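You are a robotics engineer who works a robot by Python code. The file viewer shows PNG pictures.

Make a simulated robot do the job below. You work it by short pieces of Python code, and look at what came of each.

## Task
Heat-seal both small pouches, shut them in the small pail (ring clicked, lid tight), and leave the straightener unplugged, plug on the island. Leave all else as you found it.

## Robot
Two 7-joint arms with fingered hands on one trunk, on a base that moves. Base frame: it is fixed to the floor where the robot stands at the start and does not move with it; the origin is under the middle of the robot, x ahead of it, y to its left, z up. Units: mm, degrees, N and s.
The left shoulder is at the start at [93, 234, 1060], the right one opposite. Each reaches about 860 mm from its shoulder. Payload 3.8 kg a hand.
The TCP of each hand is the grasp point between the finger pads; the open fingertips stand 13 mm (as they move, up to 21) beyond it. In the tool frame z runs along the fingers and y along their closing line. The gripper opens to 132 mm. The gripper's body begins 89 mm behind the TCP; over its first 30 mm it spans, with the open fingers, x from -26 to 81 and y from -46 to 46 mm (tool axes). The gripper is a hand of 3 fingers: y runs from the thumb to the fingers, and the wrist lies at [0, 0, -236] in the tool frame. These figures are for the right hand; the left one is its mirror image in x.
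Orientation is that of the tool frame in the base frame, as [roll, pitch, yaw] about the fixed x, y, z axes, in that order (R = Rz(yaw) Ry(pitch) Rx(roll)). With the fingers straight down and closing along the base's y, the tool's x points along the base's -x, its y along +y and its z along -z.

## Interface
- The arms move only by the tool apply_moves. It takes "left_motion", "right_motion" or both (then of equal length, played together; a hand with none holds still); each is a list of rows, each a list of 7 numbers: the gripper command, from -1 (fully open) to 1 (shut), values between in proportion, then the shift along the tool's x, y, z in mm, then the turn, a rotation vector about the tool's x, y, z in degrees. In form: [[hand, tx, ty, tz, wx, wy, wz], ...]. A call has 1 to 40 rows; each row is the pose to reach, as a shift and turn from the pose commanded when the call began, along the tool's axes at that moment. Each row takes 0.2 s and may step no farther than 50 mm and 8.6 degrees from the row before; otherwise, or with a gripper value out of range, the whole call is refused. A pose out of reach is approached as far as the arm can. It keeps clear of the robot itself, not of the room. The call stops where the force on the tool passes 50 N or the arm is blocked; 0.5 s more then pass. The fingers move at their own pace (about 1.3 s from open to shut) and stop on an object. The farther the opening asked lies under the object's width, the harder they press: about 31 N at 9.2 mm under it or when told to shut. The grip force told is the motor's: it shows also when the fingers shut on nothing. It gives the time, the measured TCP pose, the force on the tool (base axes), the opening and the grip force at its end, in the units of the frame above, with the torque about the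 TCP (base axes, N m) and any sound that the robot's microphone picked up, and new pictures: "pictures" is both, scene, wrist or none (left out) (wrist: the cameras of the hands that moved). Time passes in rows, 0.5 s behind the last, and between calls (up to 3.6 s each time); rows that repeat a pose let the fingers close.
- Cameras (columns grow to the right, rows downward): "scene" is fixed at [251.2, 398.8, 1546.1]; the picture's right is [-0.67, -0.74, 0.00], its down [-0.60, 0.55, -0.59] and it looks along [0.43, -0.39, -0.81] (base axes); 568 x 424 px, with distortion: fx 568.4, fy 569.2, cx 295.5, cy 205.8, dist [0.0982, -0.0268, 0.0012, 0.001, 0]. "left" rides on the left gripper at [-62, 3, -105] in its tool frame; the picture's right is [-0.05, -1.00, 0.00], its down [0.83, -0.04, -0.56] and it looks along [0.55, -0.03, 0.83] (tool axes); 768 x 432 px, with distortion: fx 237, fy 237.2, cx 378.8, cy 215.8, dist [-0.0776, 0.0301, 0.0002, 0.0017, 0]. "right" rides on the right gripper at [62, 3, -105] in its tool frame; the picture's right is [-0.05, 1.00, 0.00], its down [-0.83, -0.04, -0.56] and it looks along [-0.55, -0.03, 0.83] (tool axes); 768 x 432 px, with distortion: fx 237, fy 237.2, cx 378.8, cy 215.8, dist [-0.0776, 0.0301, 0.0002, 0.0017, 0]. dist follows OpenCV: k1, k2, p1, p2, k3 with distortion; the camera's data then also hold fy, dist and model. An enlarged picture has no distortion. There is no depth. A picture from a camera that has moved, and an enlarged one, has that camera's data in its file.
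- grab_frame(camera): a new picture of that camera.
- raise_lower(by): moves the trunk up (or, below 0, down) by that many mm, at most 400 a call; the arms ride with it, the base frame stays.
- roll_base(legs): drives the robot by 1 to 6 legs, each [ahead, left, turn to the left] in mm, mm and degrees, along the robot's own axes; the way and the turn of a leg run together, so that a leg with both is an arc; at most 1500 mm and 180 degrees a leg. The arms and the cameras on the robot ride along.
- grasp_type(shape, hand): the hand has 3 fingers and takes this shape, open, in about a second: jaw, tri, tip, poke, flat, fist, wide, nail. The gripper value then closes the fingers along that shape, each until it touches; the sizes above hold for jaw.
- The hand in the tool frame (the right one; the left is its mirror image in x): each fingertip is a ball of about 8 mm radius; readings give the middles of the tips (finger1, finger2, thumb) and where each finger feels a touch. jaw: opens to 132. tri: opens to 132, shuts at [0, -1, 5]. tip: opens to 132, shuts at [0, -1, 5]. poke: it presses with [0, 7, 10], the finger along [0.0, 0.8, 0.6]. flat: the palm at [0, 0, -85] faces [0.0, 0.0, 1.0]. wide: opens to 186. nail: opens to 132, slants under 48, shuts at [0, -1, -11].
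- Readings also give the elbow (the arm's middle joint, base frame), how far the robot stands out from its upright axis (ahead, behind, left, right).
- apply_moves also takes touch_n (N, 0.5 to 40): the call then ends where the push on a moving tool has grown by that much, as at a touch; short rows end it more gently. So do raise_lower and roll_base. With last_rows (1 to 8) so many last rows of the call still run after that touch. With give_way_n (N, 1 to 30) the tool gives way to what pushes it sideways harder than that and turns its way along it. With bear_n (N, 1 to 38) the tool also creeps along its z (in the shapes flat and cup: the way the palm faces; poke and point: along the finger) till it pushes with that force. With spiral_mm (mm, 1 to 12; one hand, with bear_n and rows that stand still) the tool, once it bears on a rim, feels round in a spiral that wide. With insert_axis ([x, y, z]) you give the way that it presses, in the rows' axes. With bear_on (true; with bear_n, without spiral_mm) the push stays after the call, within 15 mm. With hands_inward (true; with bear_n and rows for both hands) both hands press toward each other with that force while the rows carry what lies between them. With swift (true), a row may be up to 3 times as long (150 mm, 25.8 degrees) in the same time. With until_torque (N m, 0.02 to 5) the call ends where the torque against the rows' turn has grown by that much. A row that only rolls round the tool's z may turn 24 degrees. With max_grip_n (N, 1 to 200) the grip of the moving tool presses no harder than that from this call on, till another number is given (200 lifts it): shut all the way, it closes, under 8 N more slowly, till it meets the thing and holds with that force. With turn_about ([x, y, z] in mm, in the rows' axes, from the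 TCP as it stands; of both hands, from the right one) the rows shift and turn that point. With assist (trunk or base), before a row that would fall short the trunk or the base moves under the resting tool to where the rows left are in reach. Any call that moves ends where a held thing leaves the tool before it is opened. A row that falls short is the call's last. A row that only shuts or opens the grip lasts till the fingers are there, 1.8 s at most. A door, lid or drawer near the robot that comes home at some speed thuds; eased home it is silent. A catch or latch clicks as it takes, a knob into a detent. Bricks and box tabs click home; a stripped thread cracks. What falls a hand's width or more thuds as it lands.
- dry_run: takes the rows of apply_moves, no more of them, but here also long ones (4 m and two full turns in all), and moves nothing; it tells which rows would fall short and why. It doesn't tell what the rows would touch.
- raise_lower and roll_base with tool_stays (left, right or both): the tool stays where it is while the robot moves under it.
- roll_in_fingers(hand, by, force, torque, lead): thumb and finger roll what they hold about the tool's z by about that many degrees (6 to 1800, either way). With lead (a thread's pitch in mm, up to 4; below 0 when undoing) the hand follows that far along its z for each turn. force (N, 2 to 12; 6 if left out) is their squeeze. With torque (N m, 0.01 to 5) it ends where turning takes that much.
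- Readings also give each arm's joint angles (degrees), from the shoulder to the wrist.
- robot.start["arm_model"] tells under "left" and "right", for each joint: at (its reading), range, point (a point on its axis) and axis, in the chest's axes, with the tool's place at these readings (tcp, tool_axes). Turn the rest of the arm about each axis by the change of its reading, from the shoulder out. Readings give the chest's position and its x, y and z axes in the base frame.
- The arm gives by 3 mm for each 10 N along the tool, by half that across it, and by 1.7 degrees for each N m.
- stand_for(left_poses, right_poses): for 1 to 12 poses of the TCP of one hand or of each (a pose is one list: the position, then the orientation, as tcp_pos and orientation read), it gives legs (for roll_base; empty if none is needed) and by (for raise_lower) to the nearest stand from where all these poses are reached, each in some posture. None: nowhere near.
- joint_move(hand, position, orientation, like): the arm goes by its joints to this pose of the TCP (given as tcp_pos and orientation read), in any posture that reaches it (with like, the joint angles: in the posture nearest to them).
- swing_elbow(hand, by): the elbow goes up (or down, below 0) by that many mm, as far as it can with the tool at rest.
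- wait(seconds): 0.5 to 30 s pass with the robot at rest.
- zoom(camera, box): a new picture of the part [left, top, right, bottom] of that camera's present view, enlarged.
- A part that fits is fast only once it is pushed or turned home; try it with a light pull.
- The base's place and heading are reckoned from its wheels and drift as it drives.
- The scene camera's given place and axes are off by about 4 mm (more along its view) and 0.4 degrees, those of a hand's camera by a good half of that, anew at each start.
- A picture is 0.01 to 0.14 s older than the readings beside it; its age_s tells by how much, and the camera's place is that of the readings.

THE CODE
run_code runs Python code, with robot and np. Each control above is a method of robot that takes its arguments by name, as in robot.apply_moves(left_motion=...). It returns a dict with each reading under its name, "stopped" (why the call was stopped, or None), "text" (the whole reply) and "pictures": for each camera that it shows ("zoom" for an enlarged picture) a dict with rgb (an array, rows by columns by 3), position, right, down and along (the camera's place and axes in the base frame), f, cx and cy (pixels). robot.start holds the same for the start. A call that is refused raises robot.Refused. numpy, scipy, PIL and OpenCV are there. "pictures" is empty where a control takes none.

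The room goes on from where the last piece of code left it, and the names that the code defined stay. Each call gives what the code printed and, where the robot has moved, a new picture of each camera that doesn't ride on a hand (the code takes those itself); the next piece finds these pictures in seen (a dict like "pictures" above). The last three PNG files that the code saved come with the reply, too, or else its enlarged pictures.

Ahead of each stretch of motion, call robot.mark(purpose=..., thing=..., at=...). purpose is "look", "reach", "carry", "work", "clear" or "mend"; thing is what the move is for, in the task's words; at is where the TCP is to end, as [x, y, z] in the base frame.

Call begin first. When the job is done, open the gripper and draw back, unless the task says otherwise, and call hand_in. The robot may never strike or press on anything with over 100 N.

Request:
begin()

```text
The code runs in /workdir/runs/start0.
time_s: 0.0
left_tcp_pos: [494.1, 355.3, 1038.8]
left_orientation: [180.0, 0.0, -179.9]
left_contact_force: [-0.6, -0.3, 0.8]
left_torque: [0.03, 0.02, -0.02]
left_width: 132.2
left_finger_force: 0.1
left_shape: jaw
left_fingertips: [[-11.9, 74.1, 5.4], [11.7, 73.6, 4.8], [-0.3, -75.4, 4.2]]
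left_joint angles: [114.3, 87.4, -53.3, 92.8, -75.0, 115.0, -52.3]
left_elbow: [266.7, 498.3, 1144.3]
right_tcp_pos: [545.6, -148.7, 952.3]
right_orientation: [180.0, 0.0, 180.0]
right_contact_force: [0.5, 0.3, -0.6]
right_torque: [-0.03, -0.02, 0.01]
right_width: 132.0
right_finger_force: 0.0
right_shape: jaw
right_fingertips: [[12.2, 74.1, 5.0], [-11.9, 74.4, 4.5], [0.4, -75.0, 3.8]]
right_joint angles: [107.0, 52.7, -45.2, 90.1, 88.6, -115.2, -29.5]
right_elbow: [388.8, -369.4, 1065.3]
trunk travel left (down, up): [-355.0, 126.0]
robot x, y, heading: [1.5, -1.4, 0.0]
stands out: [596.0, 280.0, 563.0, 445.0]
chest position: [44.8, 0.9, 1055.0]
chest axes: [[0.8779, 0.0, -0.4789], [0.0, 1.0, 0.0], [0.4789, 0.0, 0.8779]]
at 0 s; pictures: scene
```

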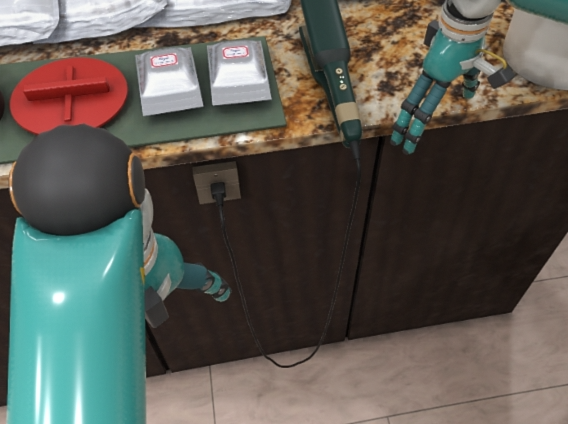

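```python
from PIL import Image
import json
def save(p,name,scale=1):
    im=Image.fromarray(np.array(p['rgb']).astype(np.uint8))
    if scale!=1: im=im.resize((int(im.width*scale),int(im.height*scale)),Image.LANCZOS)
    im.save(name)
print(robot.start.keys())
print(robot.start['text'])
print(robot.start['arm_model'])
L=robot.grab_frame(camera='left'); R=robot.grab_frame(camera='right'); S=robot.grab_frame(camera='scene')
print(L.keys())
for r in (L,R,S):
    for k,p in r['pictures'].items():
        print(k,{a:b for a,b in p.items() if a!='rgb'})
save(L['pictures']['left'],'l.png',2);save(R['pictures']['right'],'r.png',2);save(S['pictures']['scene'],'s.png',2)
```

```text
dict_keys(['stopped', 'text', 'time_s', 'left_tcp_pos', 'left_orientation', 'left_contact_force', 'left_torque', 'left_width', 'left_finger_force', 'left_shape', 'left_fingertips', 'left_joint angles', 'left_elbow', 'right_tcp_pos', 'right_orientation', 'right_contact_force', 'right_torque', 'right_width', 'right_finger_force', 'right_shape', 'right_fingertips', 'right_joint angles', 'right_elbow', 'trunk travel left (down, up)', 'robot x, y, heading', 'stands out', 'chest position', 'chest axes', 'pictures', 'arm_model'])
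time_s: 0.0
left_tcp_pos: [494.1, 355.3, 1038.8]
left_orientation: [180.0, 0.0, -179.9]
left_contact_force: [-0.6, -0.3, 0.8]
left_torque: [0.03, 0.02, -0.02]
left_width: 132.2
left_finger_force: 0.1
left_shape: jaw
left_fingertips: [[-11.9, 74.1, 5.4], [11.7, 73.6, 4.8], [-0.3, -75.4, 4.2]]
left_joint angles: [114.3, 87.4, -53.3, 92.8, -75.0, 115.0, -52.3]
left_elbow: [266.7, 498.3, 1144.3]
right_tcp_pos: [545.6, -148.7, 952.3]
right_orientation: [180.0, 0.0, 180.0]
right_contact_force: [0.5, 0.3, -0.6]
right_torque: [-0.03, -0.02, 0.01]
right_width: 132.0
right_finger_force: 0.0
right_shape: jaw
right_fingertips: [[12.2, 74.1, 5.0], [-11.9, 74.4, 4.5], [0.4, -75.0, 3.8]]
right_joint angles: [107.0, 52.7, -45.2, 90.1, 88.6, -115.2, -29.5]
right_elbow: [388.8, -369.4, 1065.3]
trunk travel left (down, up): [-355.0, 126.0]
robot x, y, heading: [1.5, -1.4, 0.0]
stands out: [596.0, 280.0, 563.0, 445.0]
chest position: [44.8, 0.9, 1055.0]
chest axes: [[0.8779, 0.0, -0.4789], [0.0, 1.0, 0.0], [0.4789, 0.0, 0.8779]]
{'left': {'at': [114.29, 87.41, -53.33, 92.78, -75.02, 115.05, -52.3], 'range': [[-66.0, 170.0], [-23.0, 147.0], [-147.0, 147.0], [2.0, 144.0], [-164.0, 164.0], [-115.0, 115.0], [-172.0, 172.0]], 'point': [[20.0, 173.9, 0.0], [38.6, 234.4, 27.5], [68.4, 317.4, 67.3], [151.1, 495.8, 181.8], [201.5, 467.8, 263.2], [287.9, 355.8, 408.0], [314.3, 355.8, 359.7]], 'axis': [[0.0, -0.9553, -0.2955], [-0.4114, -0.2694, 0.8707], [-0.3085, -0.8578, -0.4111], [0.8421, -0.0453, -0.5373], [-0.4268, 0.553, -0.7156], [0.5361, 0.7919, 0.2923], [-0.4792, 0.0004, 0.8777]], 'slides': [False, False, False, False, False, False, False], 'tcp': [401.1, 355.8, 200.5], 'tool_axes': [[-0.8777, -0.0012, -0.4792], [-0.0009, 1.0, -0.0009], [0.4792, -0.0004, -0.8777]]}, 'right': {'at': [106.98, 52.71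, -45.25, 90.06, 88.57, -115.17, -29.54], 'range': [[-66.0, 170.0], [-23.0, 147.0], [-147.0, 147.0], [2.0, 144.0], [-164.0, 164.0], [-115.0, 115.0], [-172.0, 172.0]], 'point': [[20.0, -173.9, 0.0], [39.5, -235.1, 25.2], [114.8, -282.0, 63.8], [296.1, -368.1, 171.1], [337.0, -307.5, 238.9], [375.1, -148.1, 357.7], [401.4, -148.1, 309.4]], 'axis': [[0.0, -0.9553, 0.2955], [0.2921, -0.2826, -0.9137], [0.7784, -0.4848, 0.3988], [-0.5986, -0.3821, 0.704], [0.1881, 0.7873, 0.5872], [0.7635, -0.4933, 0.4169], [0.4793, 0.0, -0.8777]], 'slides': [False, False, False, False, False, False, False], 'tcp': [488.3, -148.2, 150.3], 'tool_axes': [[-0.8777, 0.0004, -0.4793], [0.0003, 1.0, 0.0002], [0.4793, 0.0, -0.8777]]}}
dict_keys(['stopped', 'text', 'taken', 'pictures'])
left {'position': array([ 555.7,  359.6, 1143.2]), 'right': array([ 0.0539, -0.9986,  0.001 ]), 'down': array([-0.8303, -0.0443,  0.5556]), 'along': array([-0.5547, -0.0308, -0.8315]), 'f': 237.0, 'cx': 378.8, 'cy': 215.8, 'fy': 237.2, 'dist': array([-0.0776,  0.0301,  0.0002,  0.0017,  0.    ]), 'model': 'radial', 'age_s': 0.024}
right {'position': array([ 484.4, -144. , 1057.1]), 'right': array([5.320e-02, 9.986e-01, 4.000e-04]), 'down': array([ 0.8307, -0.0445,  0.555 ]), 'along': array([ 0.5542, -0.0292, -0.8319]), 'f': 237.0, 'cx': 378.8, 'cy': 215.8, 'fy': 237.2, 'dist': array([-0.0776,  0.0301,  0.0002,  0.0017,  0.    ]), 'model': 'radial', 'age_s': 0.031}
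scene {'position': array([ 251.2,  398.8, 1546.1]), 'right': array([-0.6742, -0.7386,  0.    ]), 'down': array([-0.5987,  0.5466, -0.5855]), 'along': array([ 0.4324, -0.3947, -0.8107]), 'f': 568.4, 'cx': 295.5, 'cy': 205.8, 'fy': 569.2, 'dist': array([ 0.0982, -0.0268,  0.0012,  0.001 ,  0.    ]), 'model': 'radial', 'age_s': 0.089}
at 0 s; pictures: l.png, r.png, s.png
```

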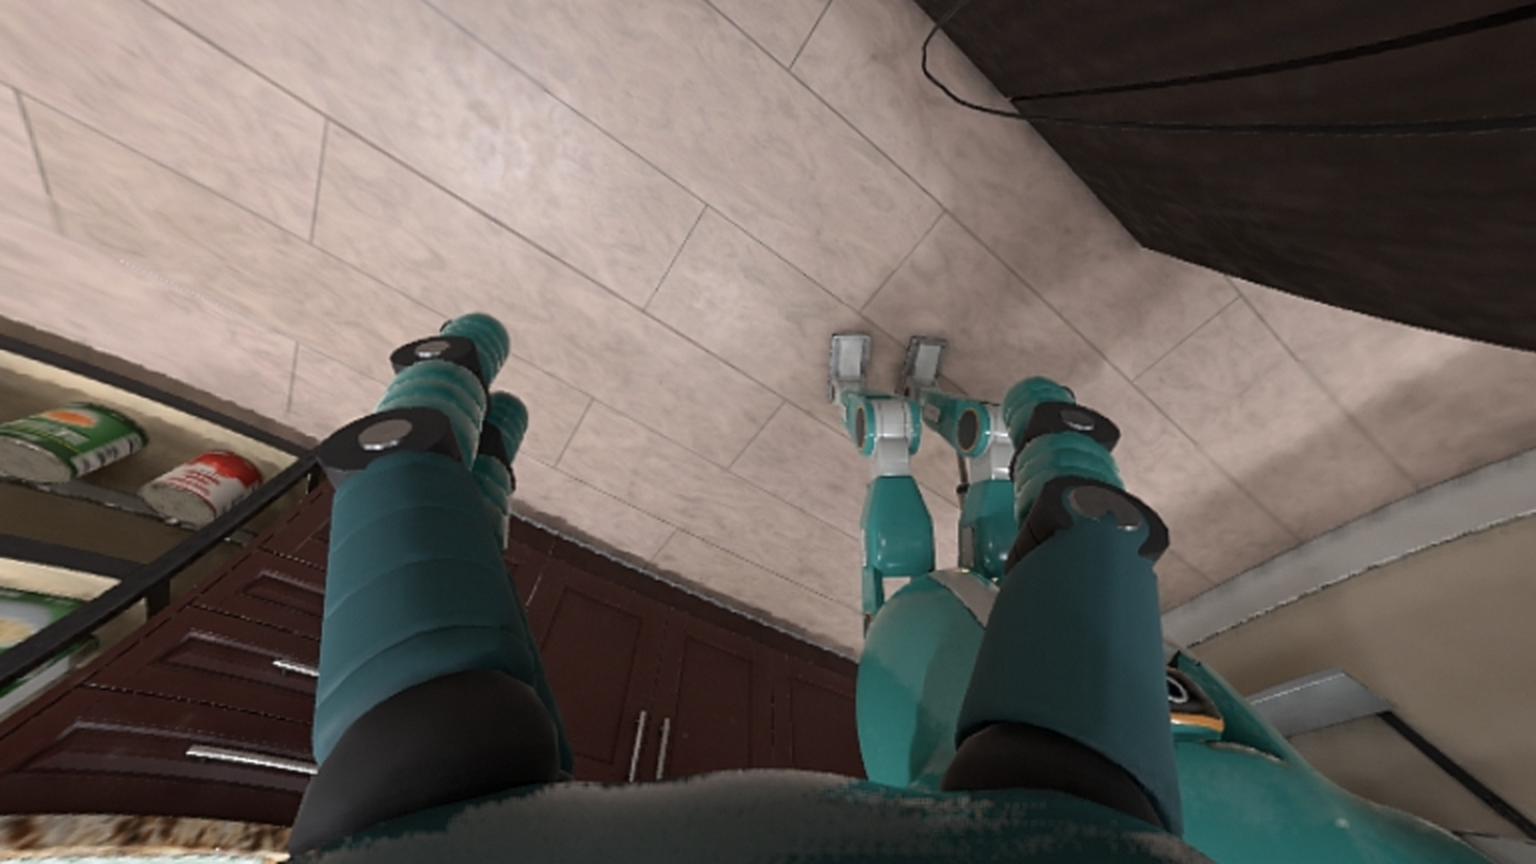

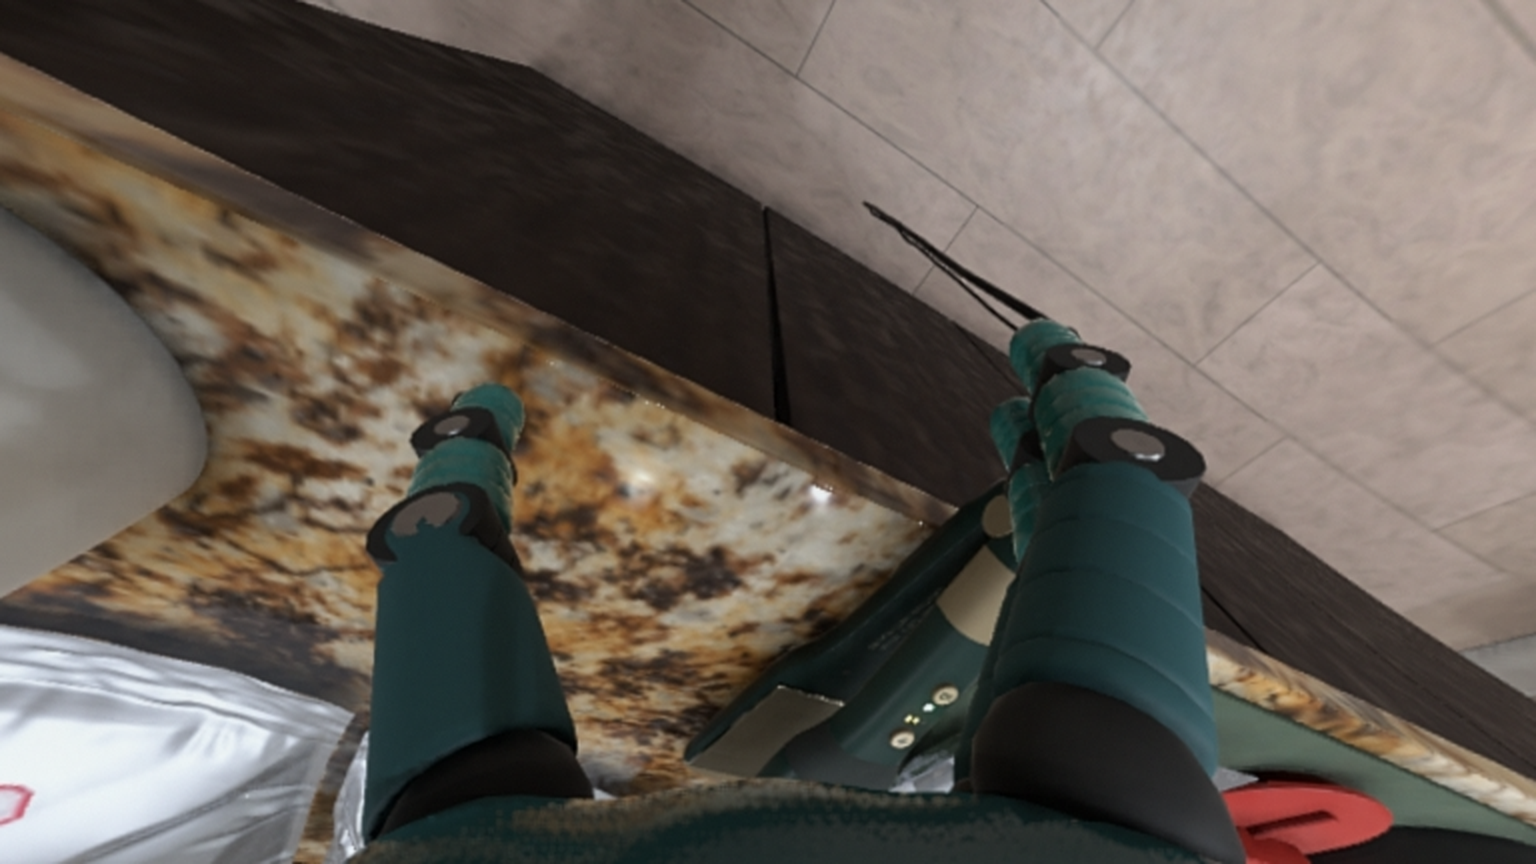

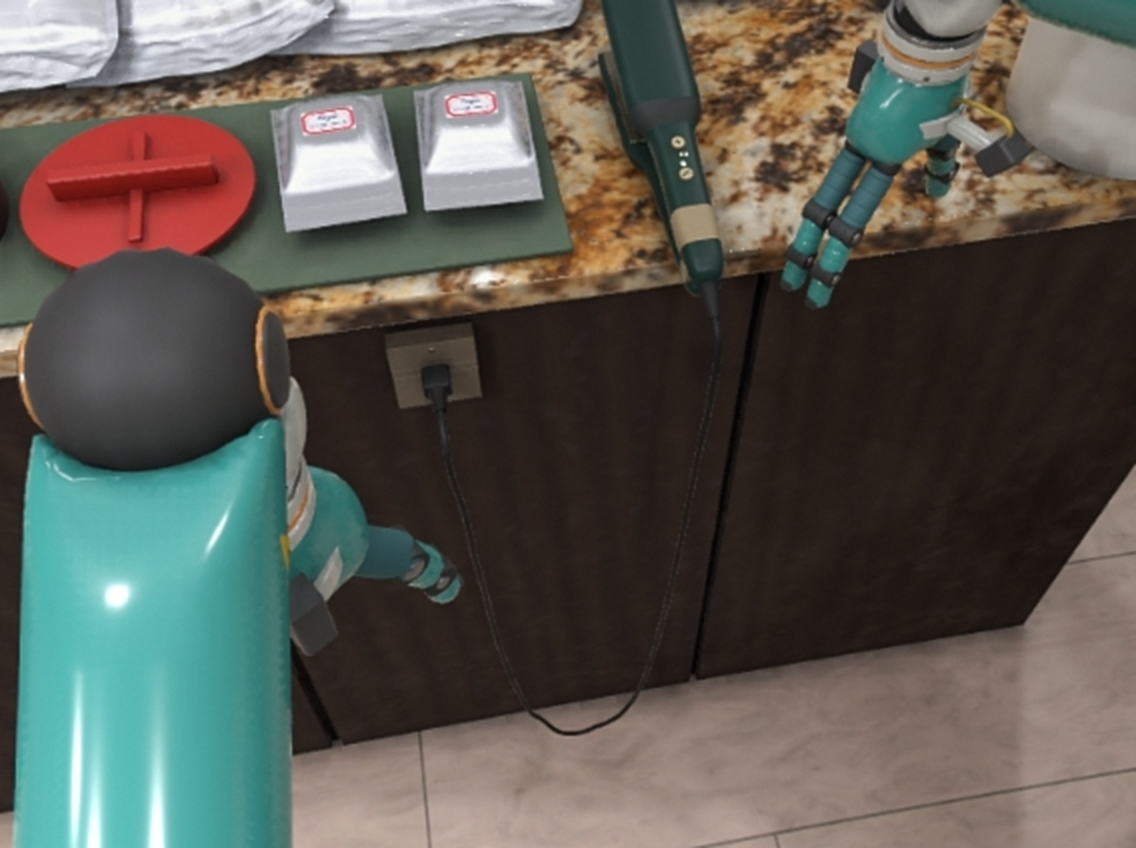

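```python
def zoom(cam,box,name=None):
    r=robot.zoom(camera=cam,box=box); p=r['pictures']['zoom']
    if name: save(p,name)
    return p
z1=zoom('scene',[270,0,410,160],'z1.png'); print({a:b for a,b in z1.items() if a!='rgb'},z1['rgb'].shape)
z2=zoom('scene',[120,20,290,140],'z2.png')
z3=zoom('scene',[0,30,150,170],'z3.png')
```

```text
{'position': array([ 251.2,  398.8, 1546.1]), 'right': array([-0.6742, -0.7386,  0.    ]), 'down': array([-0.5987,  0.5466, -0.5855]), 'along': array([ 0.4324, -0.3947, -0.8107]), 'f': 1518.2, 'cx': 165.8, 'cy': 542.8, 'age_s': 0.089} (421, 568, 3)
at 0 s; pictures: z1.png, z2.png, z3.png
```

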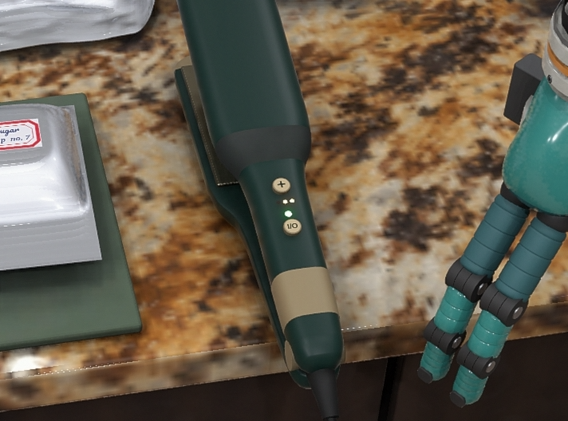

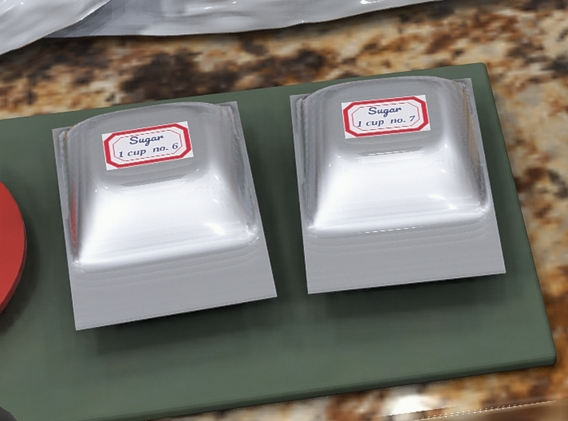

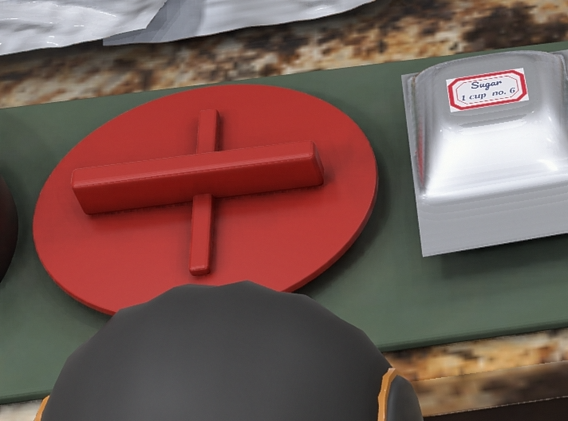

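```python
import cv2
from scipy.spatial.transform import Rotation as Rot
np.set_printoptions(precision=1,suppress=True)
def ray(p,uv):
    u,v=uv
    f=p['f'];fy=p.get('fy',f)
    if 'dist' in p and p['dist'] is not None:
        K=np.array([[f,0,p['cx']],[0,fy,p['cy']],[0,0,1.]])
        xy=cv2.undistortPointsIter(np.array([[[u,v]]],float),K,np.array(p['dist'],float),None,None,(cv2.TERM_CRITERIA_COUNT|cv2.TERM_CRITERIA_EPS,100,1e-9))[0,0]
    else: xy=np.array([(u-p['cx'])/f,(v-p['cy'])/fy])
    d=np.array(p['along'])+xy[0]*np.array(p['right'])+xy[1]*np.array(p['down'])
    return np.array(p['position'],float),d/np.linalg.norm(d)
def onz(p,uv,z):
    o,d=ray(p,uv); return o+d*(z-o[2])/d[2]
def onplane(p,uv,pt,n):
    o,d=ray(p,uv); n=np.array(n,float); return o+d*((np.array(pt)-o)@n)/(d@n)
def tri(*obs):
    A=np.zeros((3,3));b=np.zeros(3);rs=[]
    for p,uv in obs:
        o,d=ray(p,uv);M=np.eye(3)-np.outer(d,d);A+=M;b+=M@o;rs.append((o,M))
    x=np.linalg.solve(A,b)
    return x,np.array([np.linalg.norm(M@(x-o)) for o,M in rs])
def proj(p,X):
    X=np.atleast_2d(np.array(X,float))-np.array(p['position'])
    c=np.stack([X@np.array(p['right']),X@np.array(p['down']),X@np.array(p['along'])],1)
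    x=c[:,0]/c[:,2];y=c[:,1]/c[:,2]
    if 'dist' in p and p['dist'] is not None:
        k1,k2,p1,p2,k3=p['dist'];r2=x*x+y*y;g=1+k1*r2+k2*r2**2+k3*r2**3
        x,y=x*g+2*p1*x*y+p2*(r2+2*x*x),y*g+p1*(r2+2*y*y)+2*p2*x*y
    return np.stack([p['cx']+p['f']*x,p['cy']+p.get('fy',p['f'])*y],1)
S0=S['pictures']['scene'];R0=R['pictures']['right'];L0=L['pictures']['left']
za=zoom('scene',[300,50,380,110]);save(za,'z1.png',2)
zb=zoom('right',[330,230,530,400]);save(zb,'z2.png',2);print(zb['rgb'].shape)
zc=zoom('scene',[175,145,265,225]);save(zc,'z3.png',2)
```

```text
(435, 768, 3)
at 0 s; pictures: z1.png, z2.png, z3.png
```

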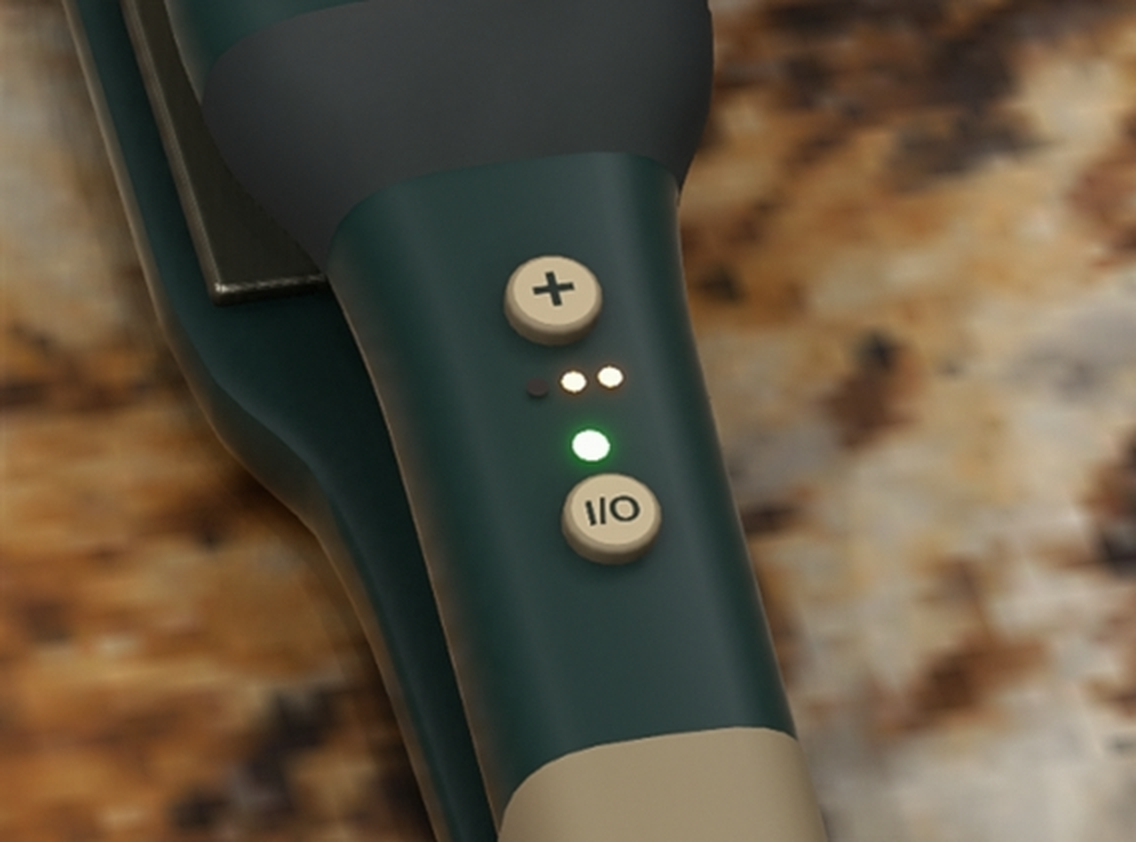

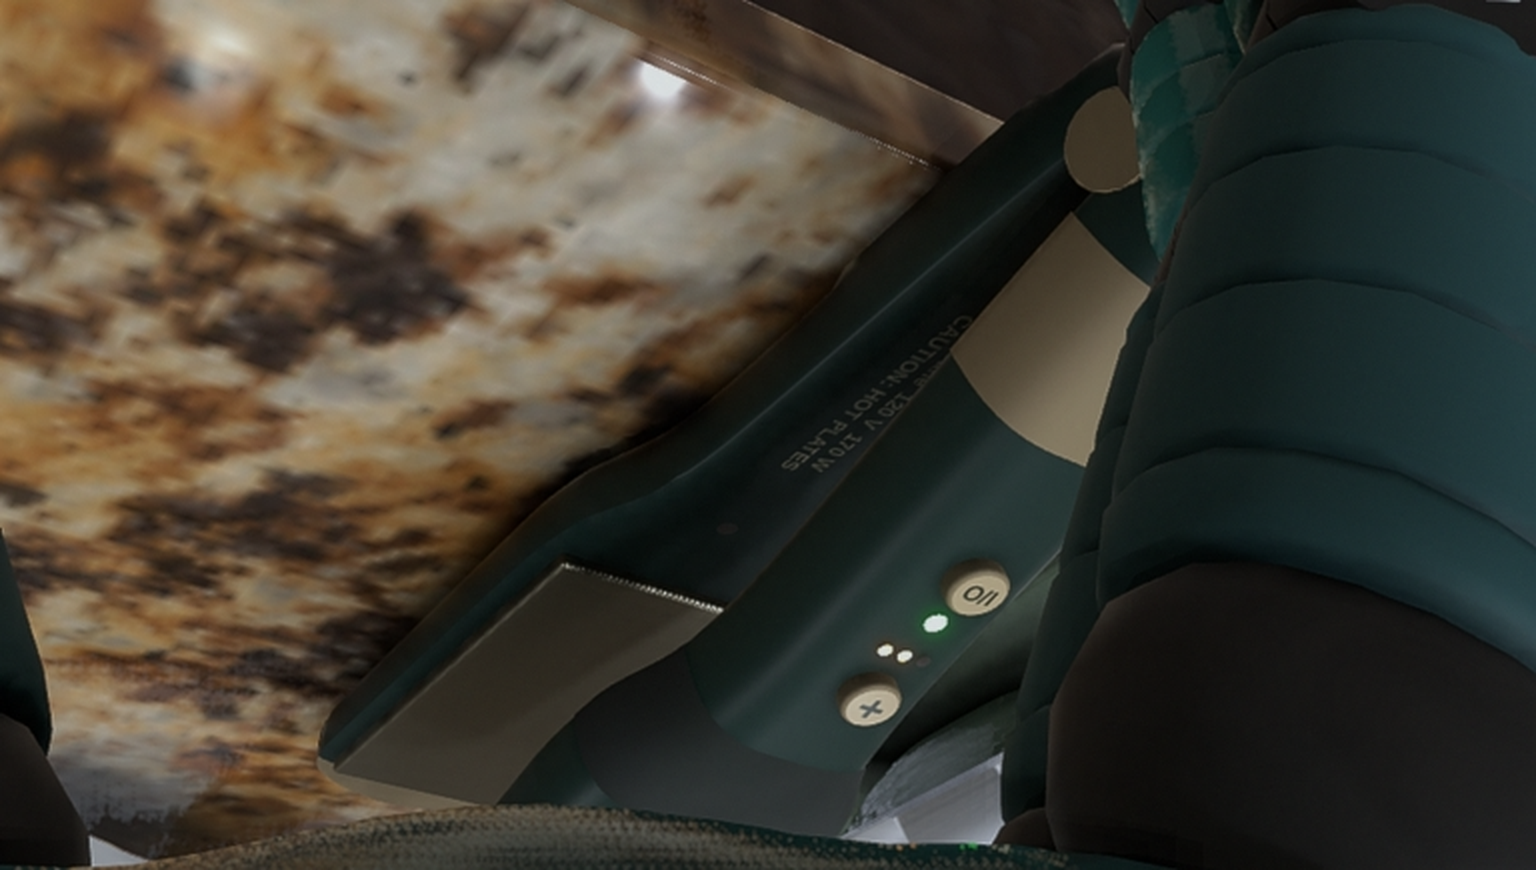

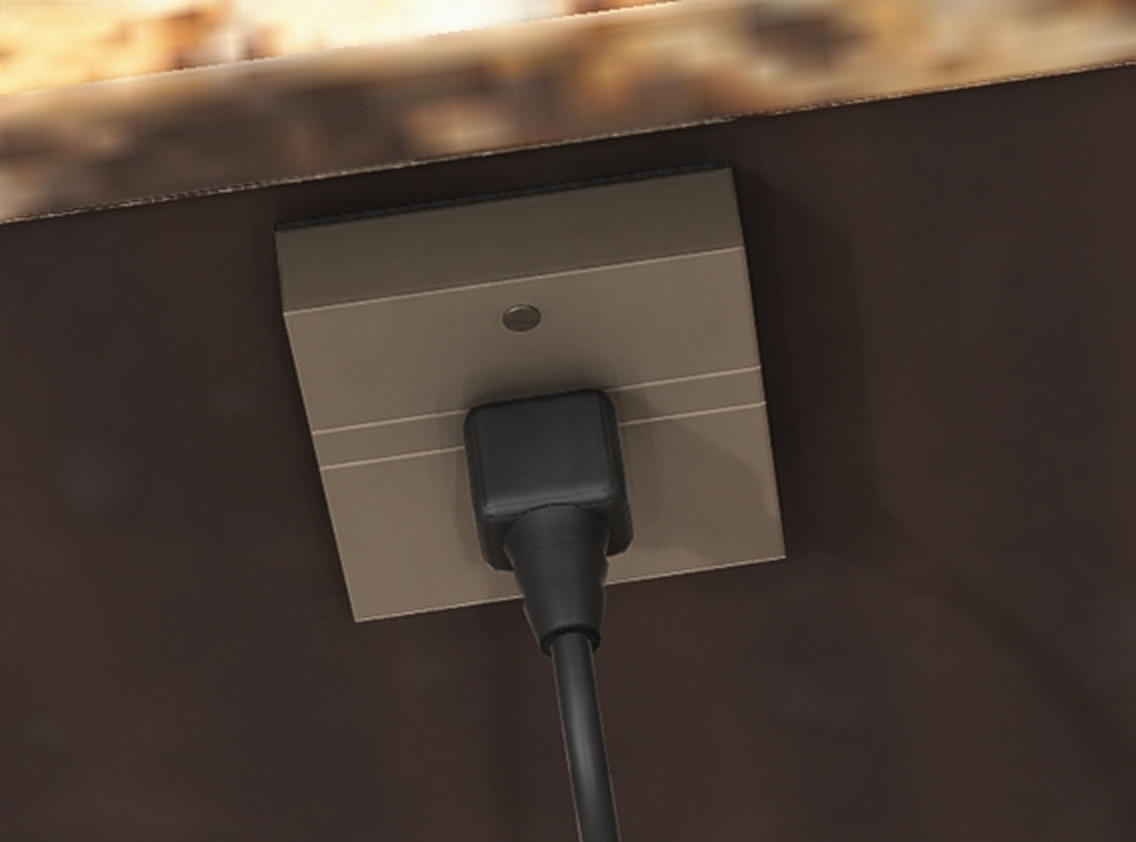

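```python
h=lambda u,v:((u+.5)/2-.5,(v+.5)/2-.5)
for n,a,b in [('plus',(553,289),(871,709)),('io',(611,511),(980,595)),('green',(591,445),(935,623))]:
    print(n,tri((za,h(*a)),(zb,h(*b))))
# island top edge: find z so both agree
for z in (840,860,880,900,920):
    a=onz(zc,h(130,77),z);b=onz(zc,h(670,3),z);c=onz(zb,h(660,57),z);d=onz(zb,h(925,164),z)
    e=onz(z1,(330,328),z); 
    dv=(e-a)[:2];dv/=np.linalg.norm(dv);n=np.array([-dv[1],dv[0]])
    print(z,a,b,e,c,d,np.degrees(np.arctan2(dv[1],dv[0])),(c-a)[:2]@n,(d-a)[:2]@n)
```

```text
plus (array([697.4, -96.3, 971.4]), array([0.5, 0.5]))
io (array([673. , -81.1, 965.9]), array([0.6, 0.6]))
green (array([681.5, -86.7, 965.9]), array([0.6, 0.6]))
840 [837.2 123.9 840. ] [792.5  52.2 840. ] [ 682.1 -136.6  840. ] [ 667.9 -116.5  840. ] [708.  -46.6 840. ] -120.7639334941566 -22.476826411037454 -23.801967037838182
860 [820.6 131.6 860. ] [777.2  62.  860. ] [ 669.9 -121.5  860. ] [ 651. -119.  860.] [687.4 -55.6 860. ] -120.7639334941566 -17.46388175719068 -18.666945863788694
880 [804.  139.4 880. ] [761.9  71.8 880. ] [ 657.7 -106.3  880. ] [ 634.1 -121.6  880. ] [666.8 -64.6 880. ] -120.7639334941566 -12.450937103343907 -13.531924689739204
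900 [787.4 147.2 900. ] [746.5  81.6 900. ] [645.5 -91.1 900. ] [ 617.2 -124.1  900. ] [646.2 -73.6 900. ] -120.76393349415657 -7.437992449497084 -8.396903515689642
920 [770.8 155.  920. ] [731.2  91.4 920. ] [633.3 -76.  920. ] [ 600.3 -126.6  920. ] [625.6 -82.5 920. ] -120.7639334941566 -2.425047795650395 -3.2618823416401557
at 0 s; pictures: none, as the robot has not moved
```

```python
def ortho(p,z,x0,x1,y0,y1,res=1.0,T=None):
    # image: up = +x, left = +y
    xs=np.arange(x1,x0,-res);ys=np.arange(y1,y0,-res)
    X,Y=np.meshgrid(xs,ys,indexing='ij')
    P=np.stack([X.ravel(),Y.ravel(),np.full(X.size,z)],1)
    if T is not None: P=T(P)
    uv=proj(p,P).astype(np.float32).reshape(X.shape+(2,))
    return cv2.remap(np.array(p['rgb']).astype(np.uint8),uv[...,0],uv[...,1],cv2.INTER_CUBIC)
from scipy.ndimage import gaussian_filter as gf
for z in range(900,945,3):
    a=ortho(z1,z,640,700,-175,-130).astype(float).mean(2);b=ortho(zb,z,640,700,-175,-130).astype(float).mean(2)
    a=a-gf(a,8);b=b-gf(b,8)
    print(z,round(float((a*b).sum()/np.sqrt((a*a).sum()*(b*b).sum())),2))
Image.fromarray(np.hstack([ortho(z1,920,580,800,-240,-20,.4),ortho(zb,920,580,800,-240,-20,.4)])).save('z1.png')
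Image.fromarray(ortho(S0,920,450,1150,-350,450,.8)).save('z2.png')
```

```text
900 -0.06
903 0.16
906 0.52
909 0.81
912 0.69
915 0.26
918 -0.08
921 -0.21
924 -0.15
927 -0.04
930 0.09
933 -0.01
936 -0.18
939 -0.16
942 -0.11
at 0 s; pictures: z1.png, z2.png
```

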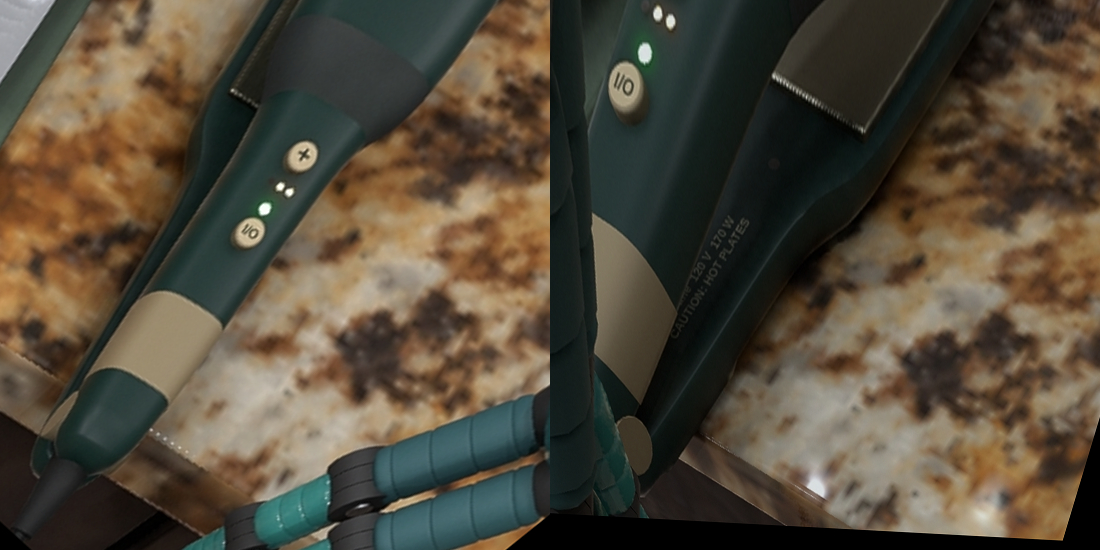

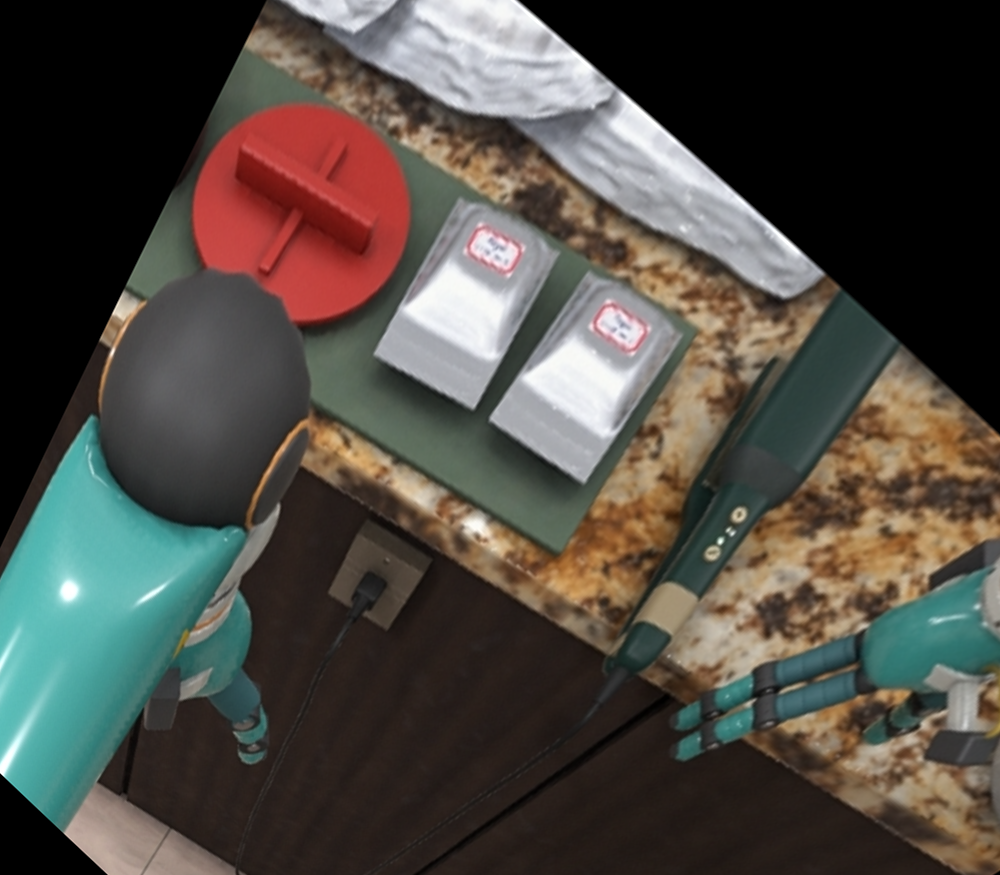

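```python
zd=zoom('scene',[440,0,568,110]);save(zd,'z1.png',1.5)
ze=zoom('right',[560,300,768,432]);save(ze,'z2.png',1.5)
zf=zoom('right',[0,60,260,432]);save(zf,'z3.png',1.5)
```

```text
at 0 s; pictures: z1.png, z2.png, z3.png
```

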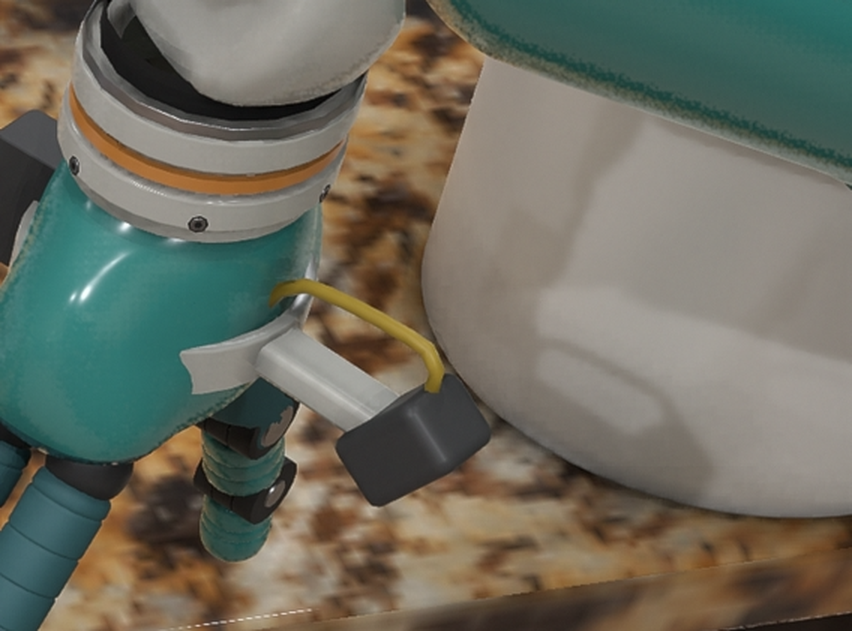

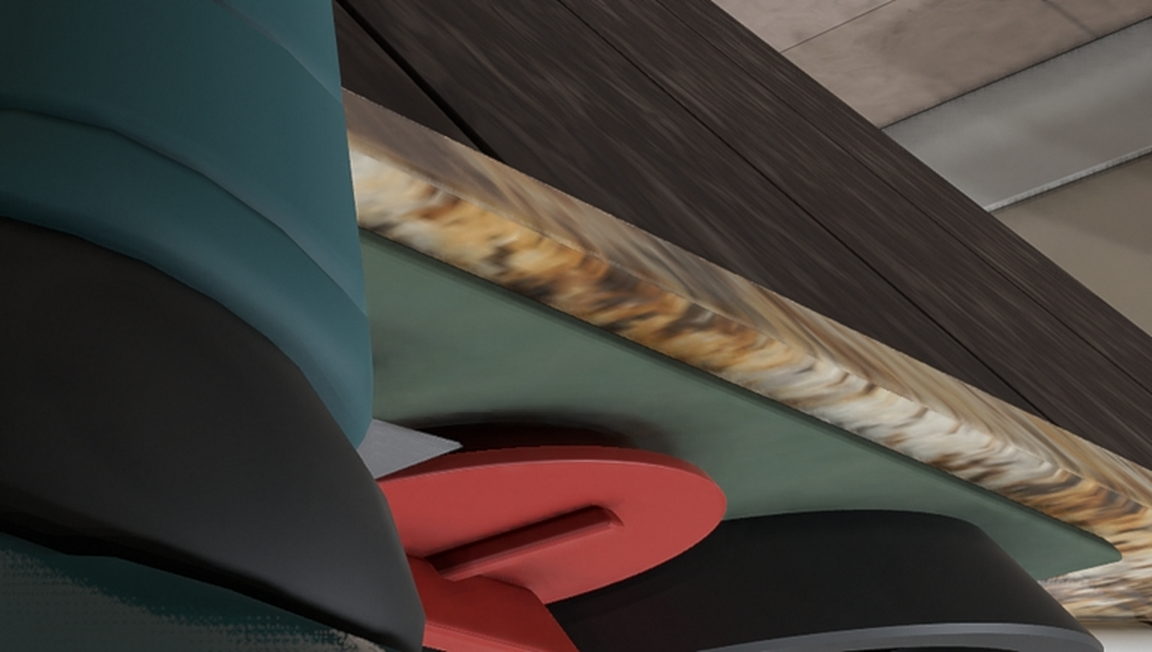

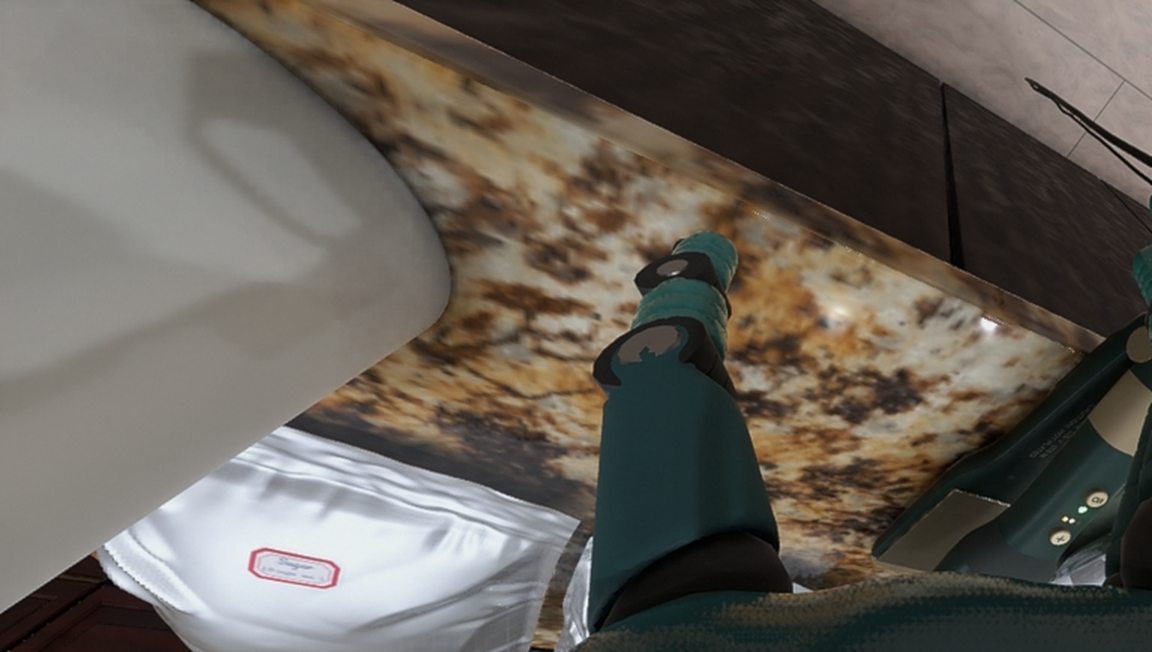

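```python
ZT=910.
hs=lambda s:(lambda u,v:((u+.5)/s-.5,(v+.5)/s-.5))
h15=hs(1.5)
def circfit(P):
    P=np.array(P)[:,:2];A=np.c_[2*P,np.ones(len(P))];s=np.linalg.lstsq(A,(P**2).sum(1),rcond=None)[0]
    r=np.sqrt(s[2]+s[0]**2+s[1]**2);return s[:2],r,np.linalg.norm(P-s[:2],axis=1)-r
pts=[onz(zd,h15(*q),ZT) for q in [(424,280),(440,352),(500,425),(600,478),(700,507),(800,517),(850,515)]]
print(circfit(pts))
pts2=[onz(zf,h15(*q),ZT) for q in [(195,2),(300,80),(380,150),(430,215),(450,270),(445,310)]]
print(circfit(pts2),np.array(pts2))
E=[onz(zc,h(130,77),ZT),onz(zc,h(670,3),ZT),onz(z1,(330,328),ZT),onz(zd,h15(170,628),ZT),onz(zd,h15(310,610),ZT)]
E=np.array(E);print(E)
k=np.polyfit(E[:,1],E[:,0],1);print(k,np.degrees(np.arctan(k[0])))
print('ring?',[onz(ze,h15(*q),ZT+3) for q in [(730,520),(860,510),(960,520),(1120,560)]])
print('lid',circfit([onz(z3,q,930) for q in [(34,225),(70,145),(150,95),(240,84),(330,110),(377,180),(345,250),(100,308)]]))
```

```text
(array([ 528.2, -434.3]), np.float64(81.69312839120217), array([-0.5,  0.2,  1.3, -0.7, -1.1, -0.2,  0.9]))
(array([ 524.5, -436.2]), np.float64(84.3661927452616), array([ 0.5, -1. ,  0.4,  0.4, -0.3,  0.1])) [[ 470.4 -370.8  910. ]
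 [ 492.7 -359.2  910. ]
 [ 516.6 -351.8  910. ]
 [ 542.9 -353.4  910. ]
 [ 569.1 -364.9  910. ]
 [ 590.9 -384.1  910. ]]
[[ 779.1  151.1  910. ]
 [ 738.9   86.5  910. ]
 [ 639.4  -83.5  910. ]
 [ 555.9 -219.4  910. ]
 [ 534.7 -252.8  910. ]]
[  0.6 687.9] 31.057134926114394
ring? [array([996.7, 353.1, 913. ]), array([989.3, 392.8, 913. ]), array([1001.3,  436.2,  913. ]), array([1047.8,  530.9,  913. ])]
lid (array([968.4, 212.9]), np.float64(85.94839263045813), array([-2.2,  1. ,  3.3, -1. , -3.6,  0.6,  2.2, -0.6]))
at 0 s; pictures: none, as the robot has not moved
```

```python
PSI=np.radians(-31.05)
RI=Rot.from_euler('z',PSI).as_matrix()   # island axes (u,v,z) in base frame
def I2B(p): return RI@np.array(p,float)
def B2I(p): return RI.T@np.array(p,float)
AM=robot.start['arm_model']
ST={'r':robot.start}
def upd(r):
    if 'left_tcp_pos' in r: ST['r']=r
    return r
def pose(hand,r=None):
    r=r or ST['r']
    return np.array(r[hand+'_tcp_pos'],float),Rot.from_euler('xyz',r[hand+'_orientation'],degrees=True).as_matrix()
def chest(r=None):
    r=r or ST['r']
    return np.array(r['chest position'],float),np.array(r['chest axes'],float).T
def fk(hand,q,ch=None):
    m=AM[hand];Rm=np.eye(3);t=np.zeros(3);pts=[];axs=[]
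    for i in range(7):
        p=np.array(m['point'][i]);a=np.array(m['axis'][i]);a=a/np.linalg.norm(a)
        pts.append(Rm@p+t);axs.append(Rm@a)
        Ri=Rot.from_rotvec(a*np.radians(q[i]-m['at'][i])).as_matrix()
        t=t+Rm@(p-Ri@p);Rm=Rm@Ri
    P=Rm@np.array(m['tcp'])+t;Rt=Rm@np.array(m['tool_axes']).T
    cp,cR=ch or chest()
    return cR@P+cp,cR@Rt,np.array(pts)@cR.T+cp,np.array(axs)@cR.T
for hd in('left','right'):
    P,Rt,pts,ax=fk(hd,robot.start[hd+'_joint angles']);print(P,Rot.from_matrix(Rt).as_euler('xyz',degrees=True));print(pts)
def show(r=None):
    r=r or ST['r']
    print('t',r['time_s'],'stopped:',r['stopped'])
    for hd in('left','right'):
        P,Rm=pose(hd,r);Ri=RI.T@Rm
        print(hd,'I',B2I(P),'x',np.round(Ri[:,0],2).tolist(),'y',np.round(Ri[:,1],2).tolist(),'z',np.round(Ri[:,2],2).tolist(),'F',B2I(r[hd+'_contact_force']),'T',np.round(B2I(r[hd+'_torque']),2).tolist(),'w',r[hd+'_width'],'g',r[hd+'_finger_force'],'q',r[hd+'_joint angles'],'elb',B2I(r[hd+'_elbow']))
    b=r['robot x, y, heading'];print('base',B2I([b[0],b[1],0])[:2],round(b[2]-np.degrees(PSI),1),'trunk',r['trunk travel left (down, up)'])
    known=set(robot.start.keys())
    for k in r:
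        if k not in known: print('  ',k,':',r[k])
robot.mark(purpose='reach',thing='small pouches',at=[545.6,-148.7,1075])
r=upd(robot.raise_lower(by=126));print(r['text']);show()
```

```text
[ 493.1  356.3 1039.1] [-179.9    0.1 -180. ]
[[  62.4  174.8 1045.4]
 [  91.9  235.3 1060.7]
 [ 137.1  318.3 1081.3]
 [ 264.6  496.7 1142.3]
 [ 347.7  468.6 1189.6]
 [ 492.8  356.5 1275.5]
 [ 492.9  356.5 1220.4]]
[ 545.2 -147.1  953.5] [ 180.    0. -180.]
[[  62.4 -173.  1045.4]
 [  91.5 -234.2 1058.2]
 [ 176.2 -281.1 1056.1]
 [ 386.7 -367.1 1063.5]
 [ 455.  -306.5 1103.6]
 [ 545.1 -147.1 1189.8]
 [ 545.1 -147.1 1134.8]]
time_s: 2.1
left_tcp_pos: [495.5, 356.0, 1162.3]
left_orientation: [-179.9, -0.3, -179.8]
left_contact_force: [0.4, 0.1, 0.9]
left_torque: [0.03, 0.02, 0.0]
left_width: 132.2
left_finger_force: 0.1
left_shape: jaw
left_fingertips: [[-11.9, 74.1, 5.4], [11.7, 73.6, 4.8], [-0.3, -75.4, 4.2]]
left_joint angles: [92.3, 70.1, -52.4, 76.0, -84.4, 115.2, -60.6]
left_elbow: [252.4, 461.1, 1269.6]
right_tcp_pos: [547.8, -148.2, 1074.6]
right_orientation: [179.9, -0.3, -180.0]
right_contact_force: [0.7, 0.3, 0.0]
right_torque: [0.02, 0.05, -0.01]
right_width: 132.0
right_finger_force: 0.0
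right_shape: jaw
right_fingertips: [[12.2, 74.1, 5.0], [-11.9, 74.4, 4.5], [0.4, -75.0, 3.8]]
right_joint angles: [87.8, 38.1, -44.3, 69.7, 78.0, -113.9, -43.9]
right_elbow: [334.5, -326.3, 1196.9]
trunk travel left (down, up): [-481.0, 0.0]
robot x, y, heading: [1.6, -1.4, 0.0]
stands out: [600.0, 280.0, 530.0, 405.0]
chest position: [-17.5, -0.6, 1184.3]
chest axes: [[0.9927, -0.0001, -0.1209], [0.0, 1.0, 0.0], [0.1209, 0.0, 0.9927]]
t 2.1 stopped: None
left I [ 240.9  560.6 1162.3] x [-0.85, -0.52, 0.01] y [-0.52, 0.85, -0.0] z [-0.0, -0.0, -1.0] F [0.3 0.3 0.9] T [0.02, 0.03, 0.0] w 132.2 g 0.1 q [92.3, 70.1, -52.4, 76.0, -84.4, 115.2, -60.6] elb [ -21.6  525.2 1269.6]
right I [ 545.7  155.6 1074.6] x [-0.86, -0.52, 0.01] y [-0.52, 0.86, 0.0] z [-0.01, -0.0, -1.0] F [0.4 0.6 0. ] T [-0.01, 0.05, -0.01] w 132.0 g 0.0 q [87.8, 38.1, -44.3, 69.7, 78.0, -113.9, -43.9] elb [ 454.9 -107.  1196.9]
base [ 2.1 -0.4] 31.0 trunk [-481.0, 0.0]
at 2 s; pictures: scene
```

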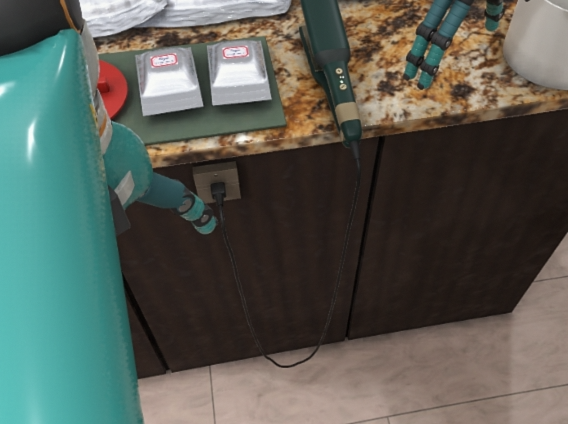

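```python
def grab(cam,name=None,s=1.5):
    p=robot.grab_frame(camera=cam)['pictures'][cam]
    if name: save(p,name,s)
    return p
R1=grab('right','r.png',2)
zg=zoom('scene',[480,0,568,100]);save(zg,'z1.png',1.5)
```

```text
at 2 s; pictures: r.png, z1.png
```

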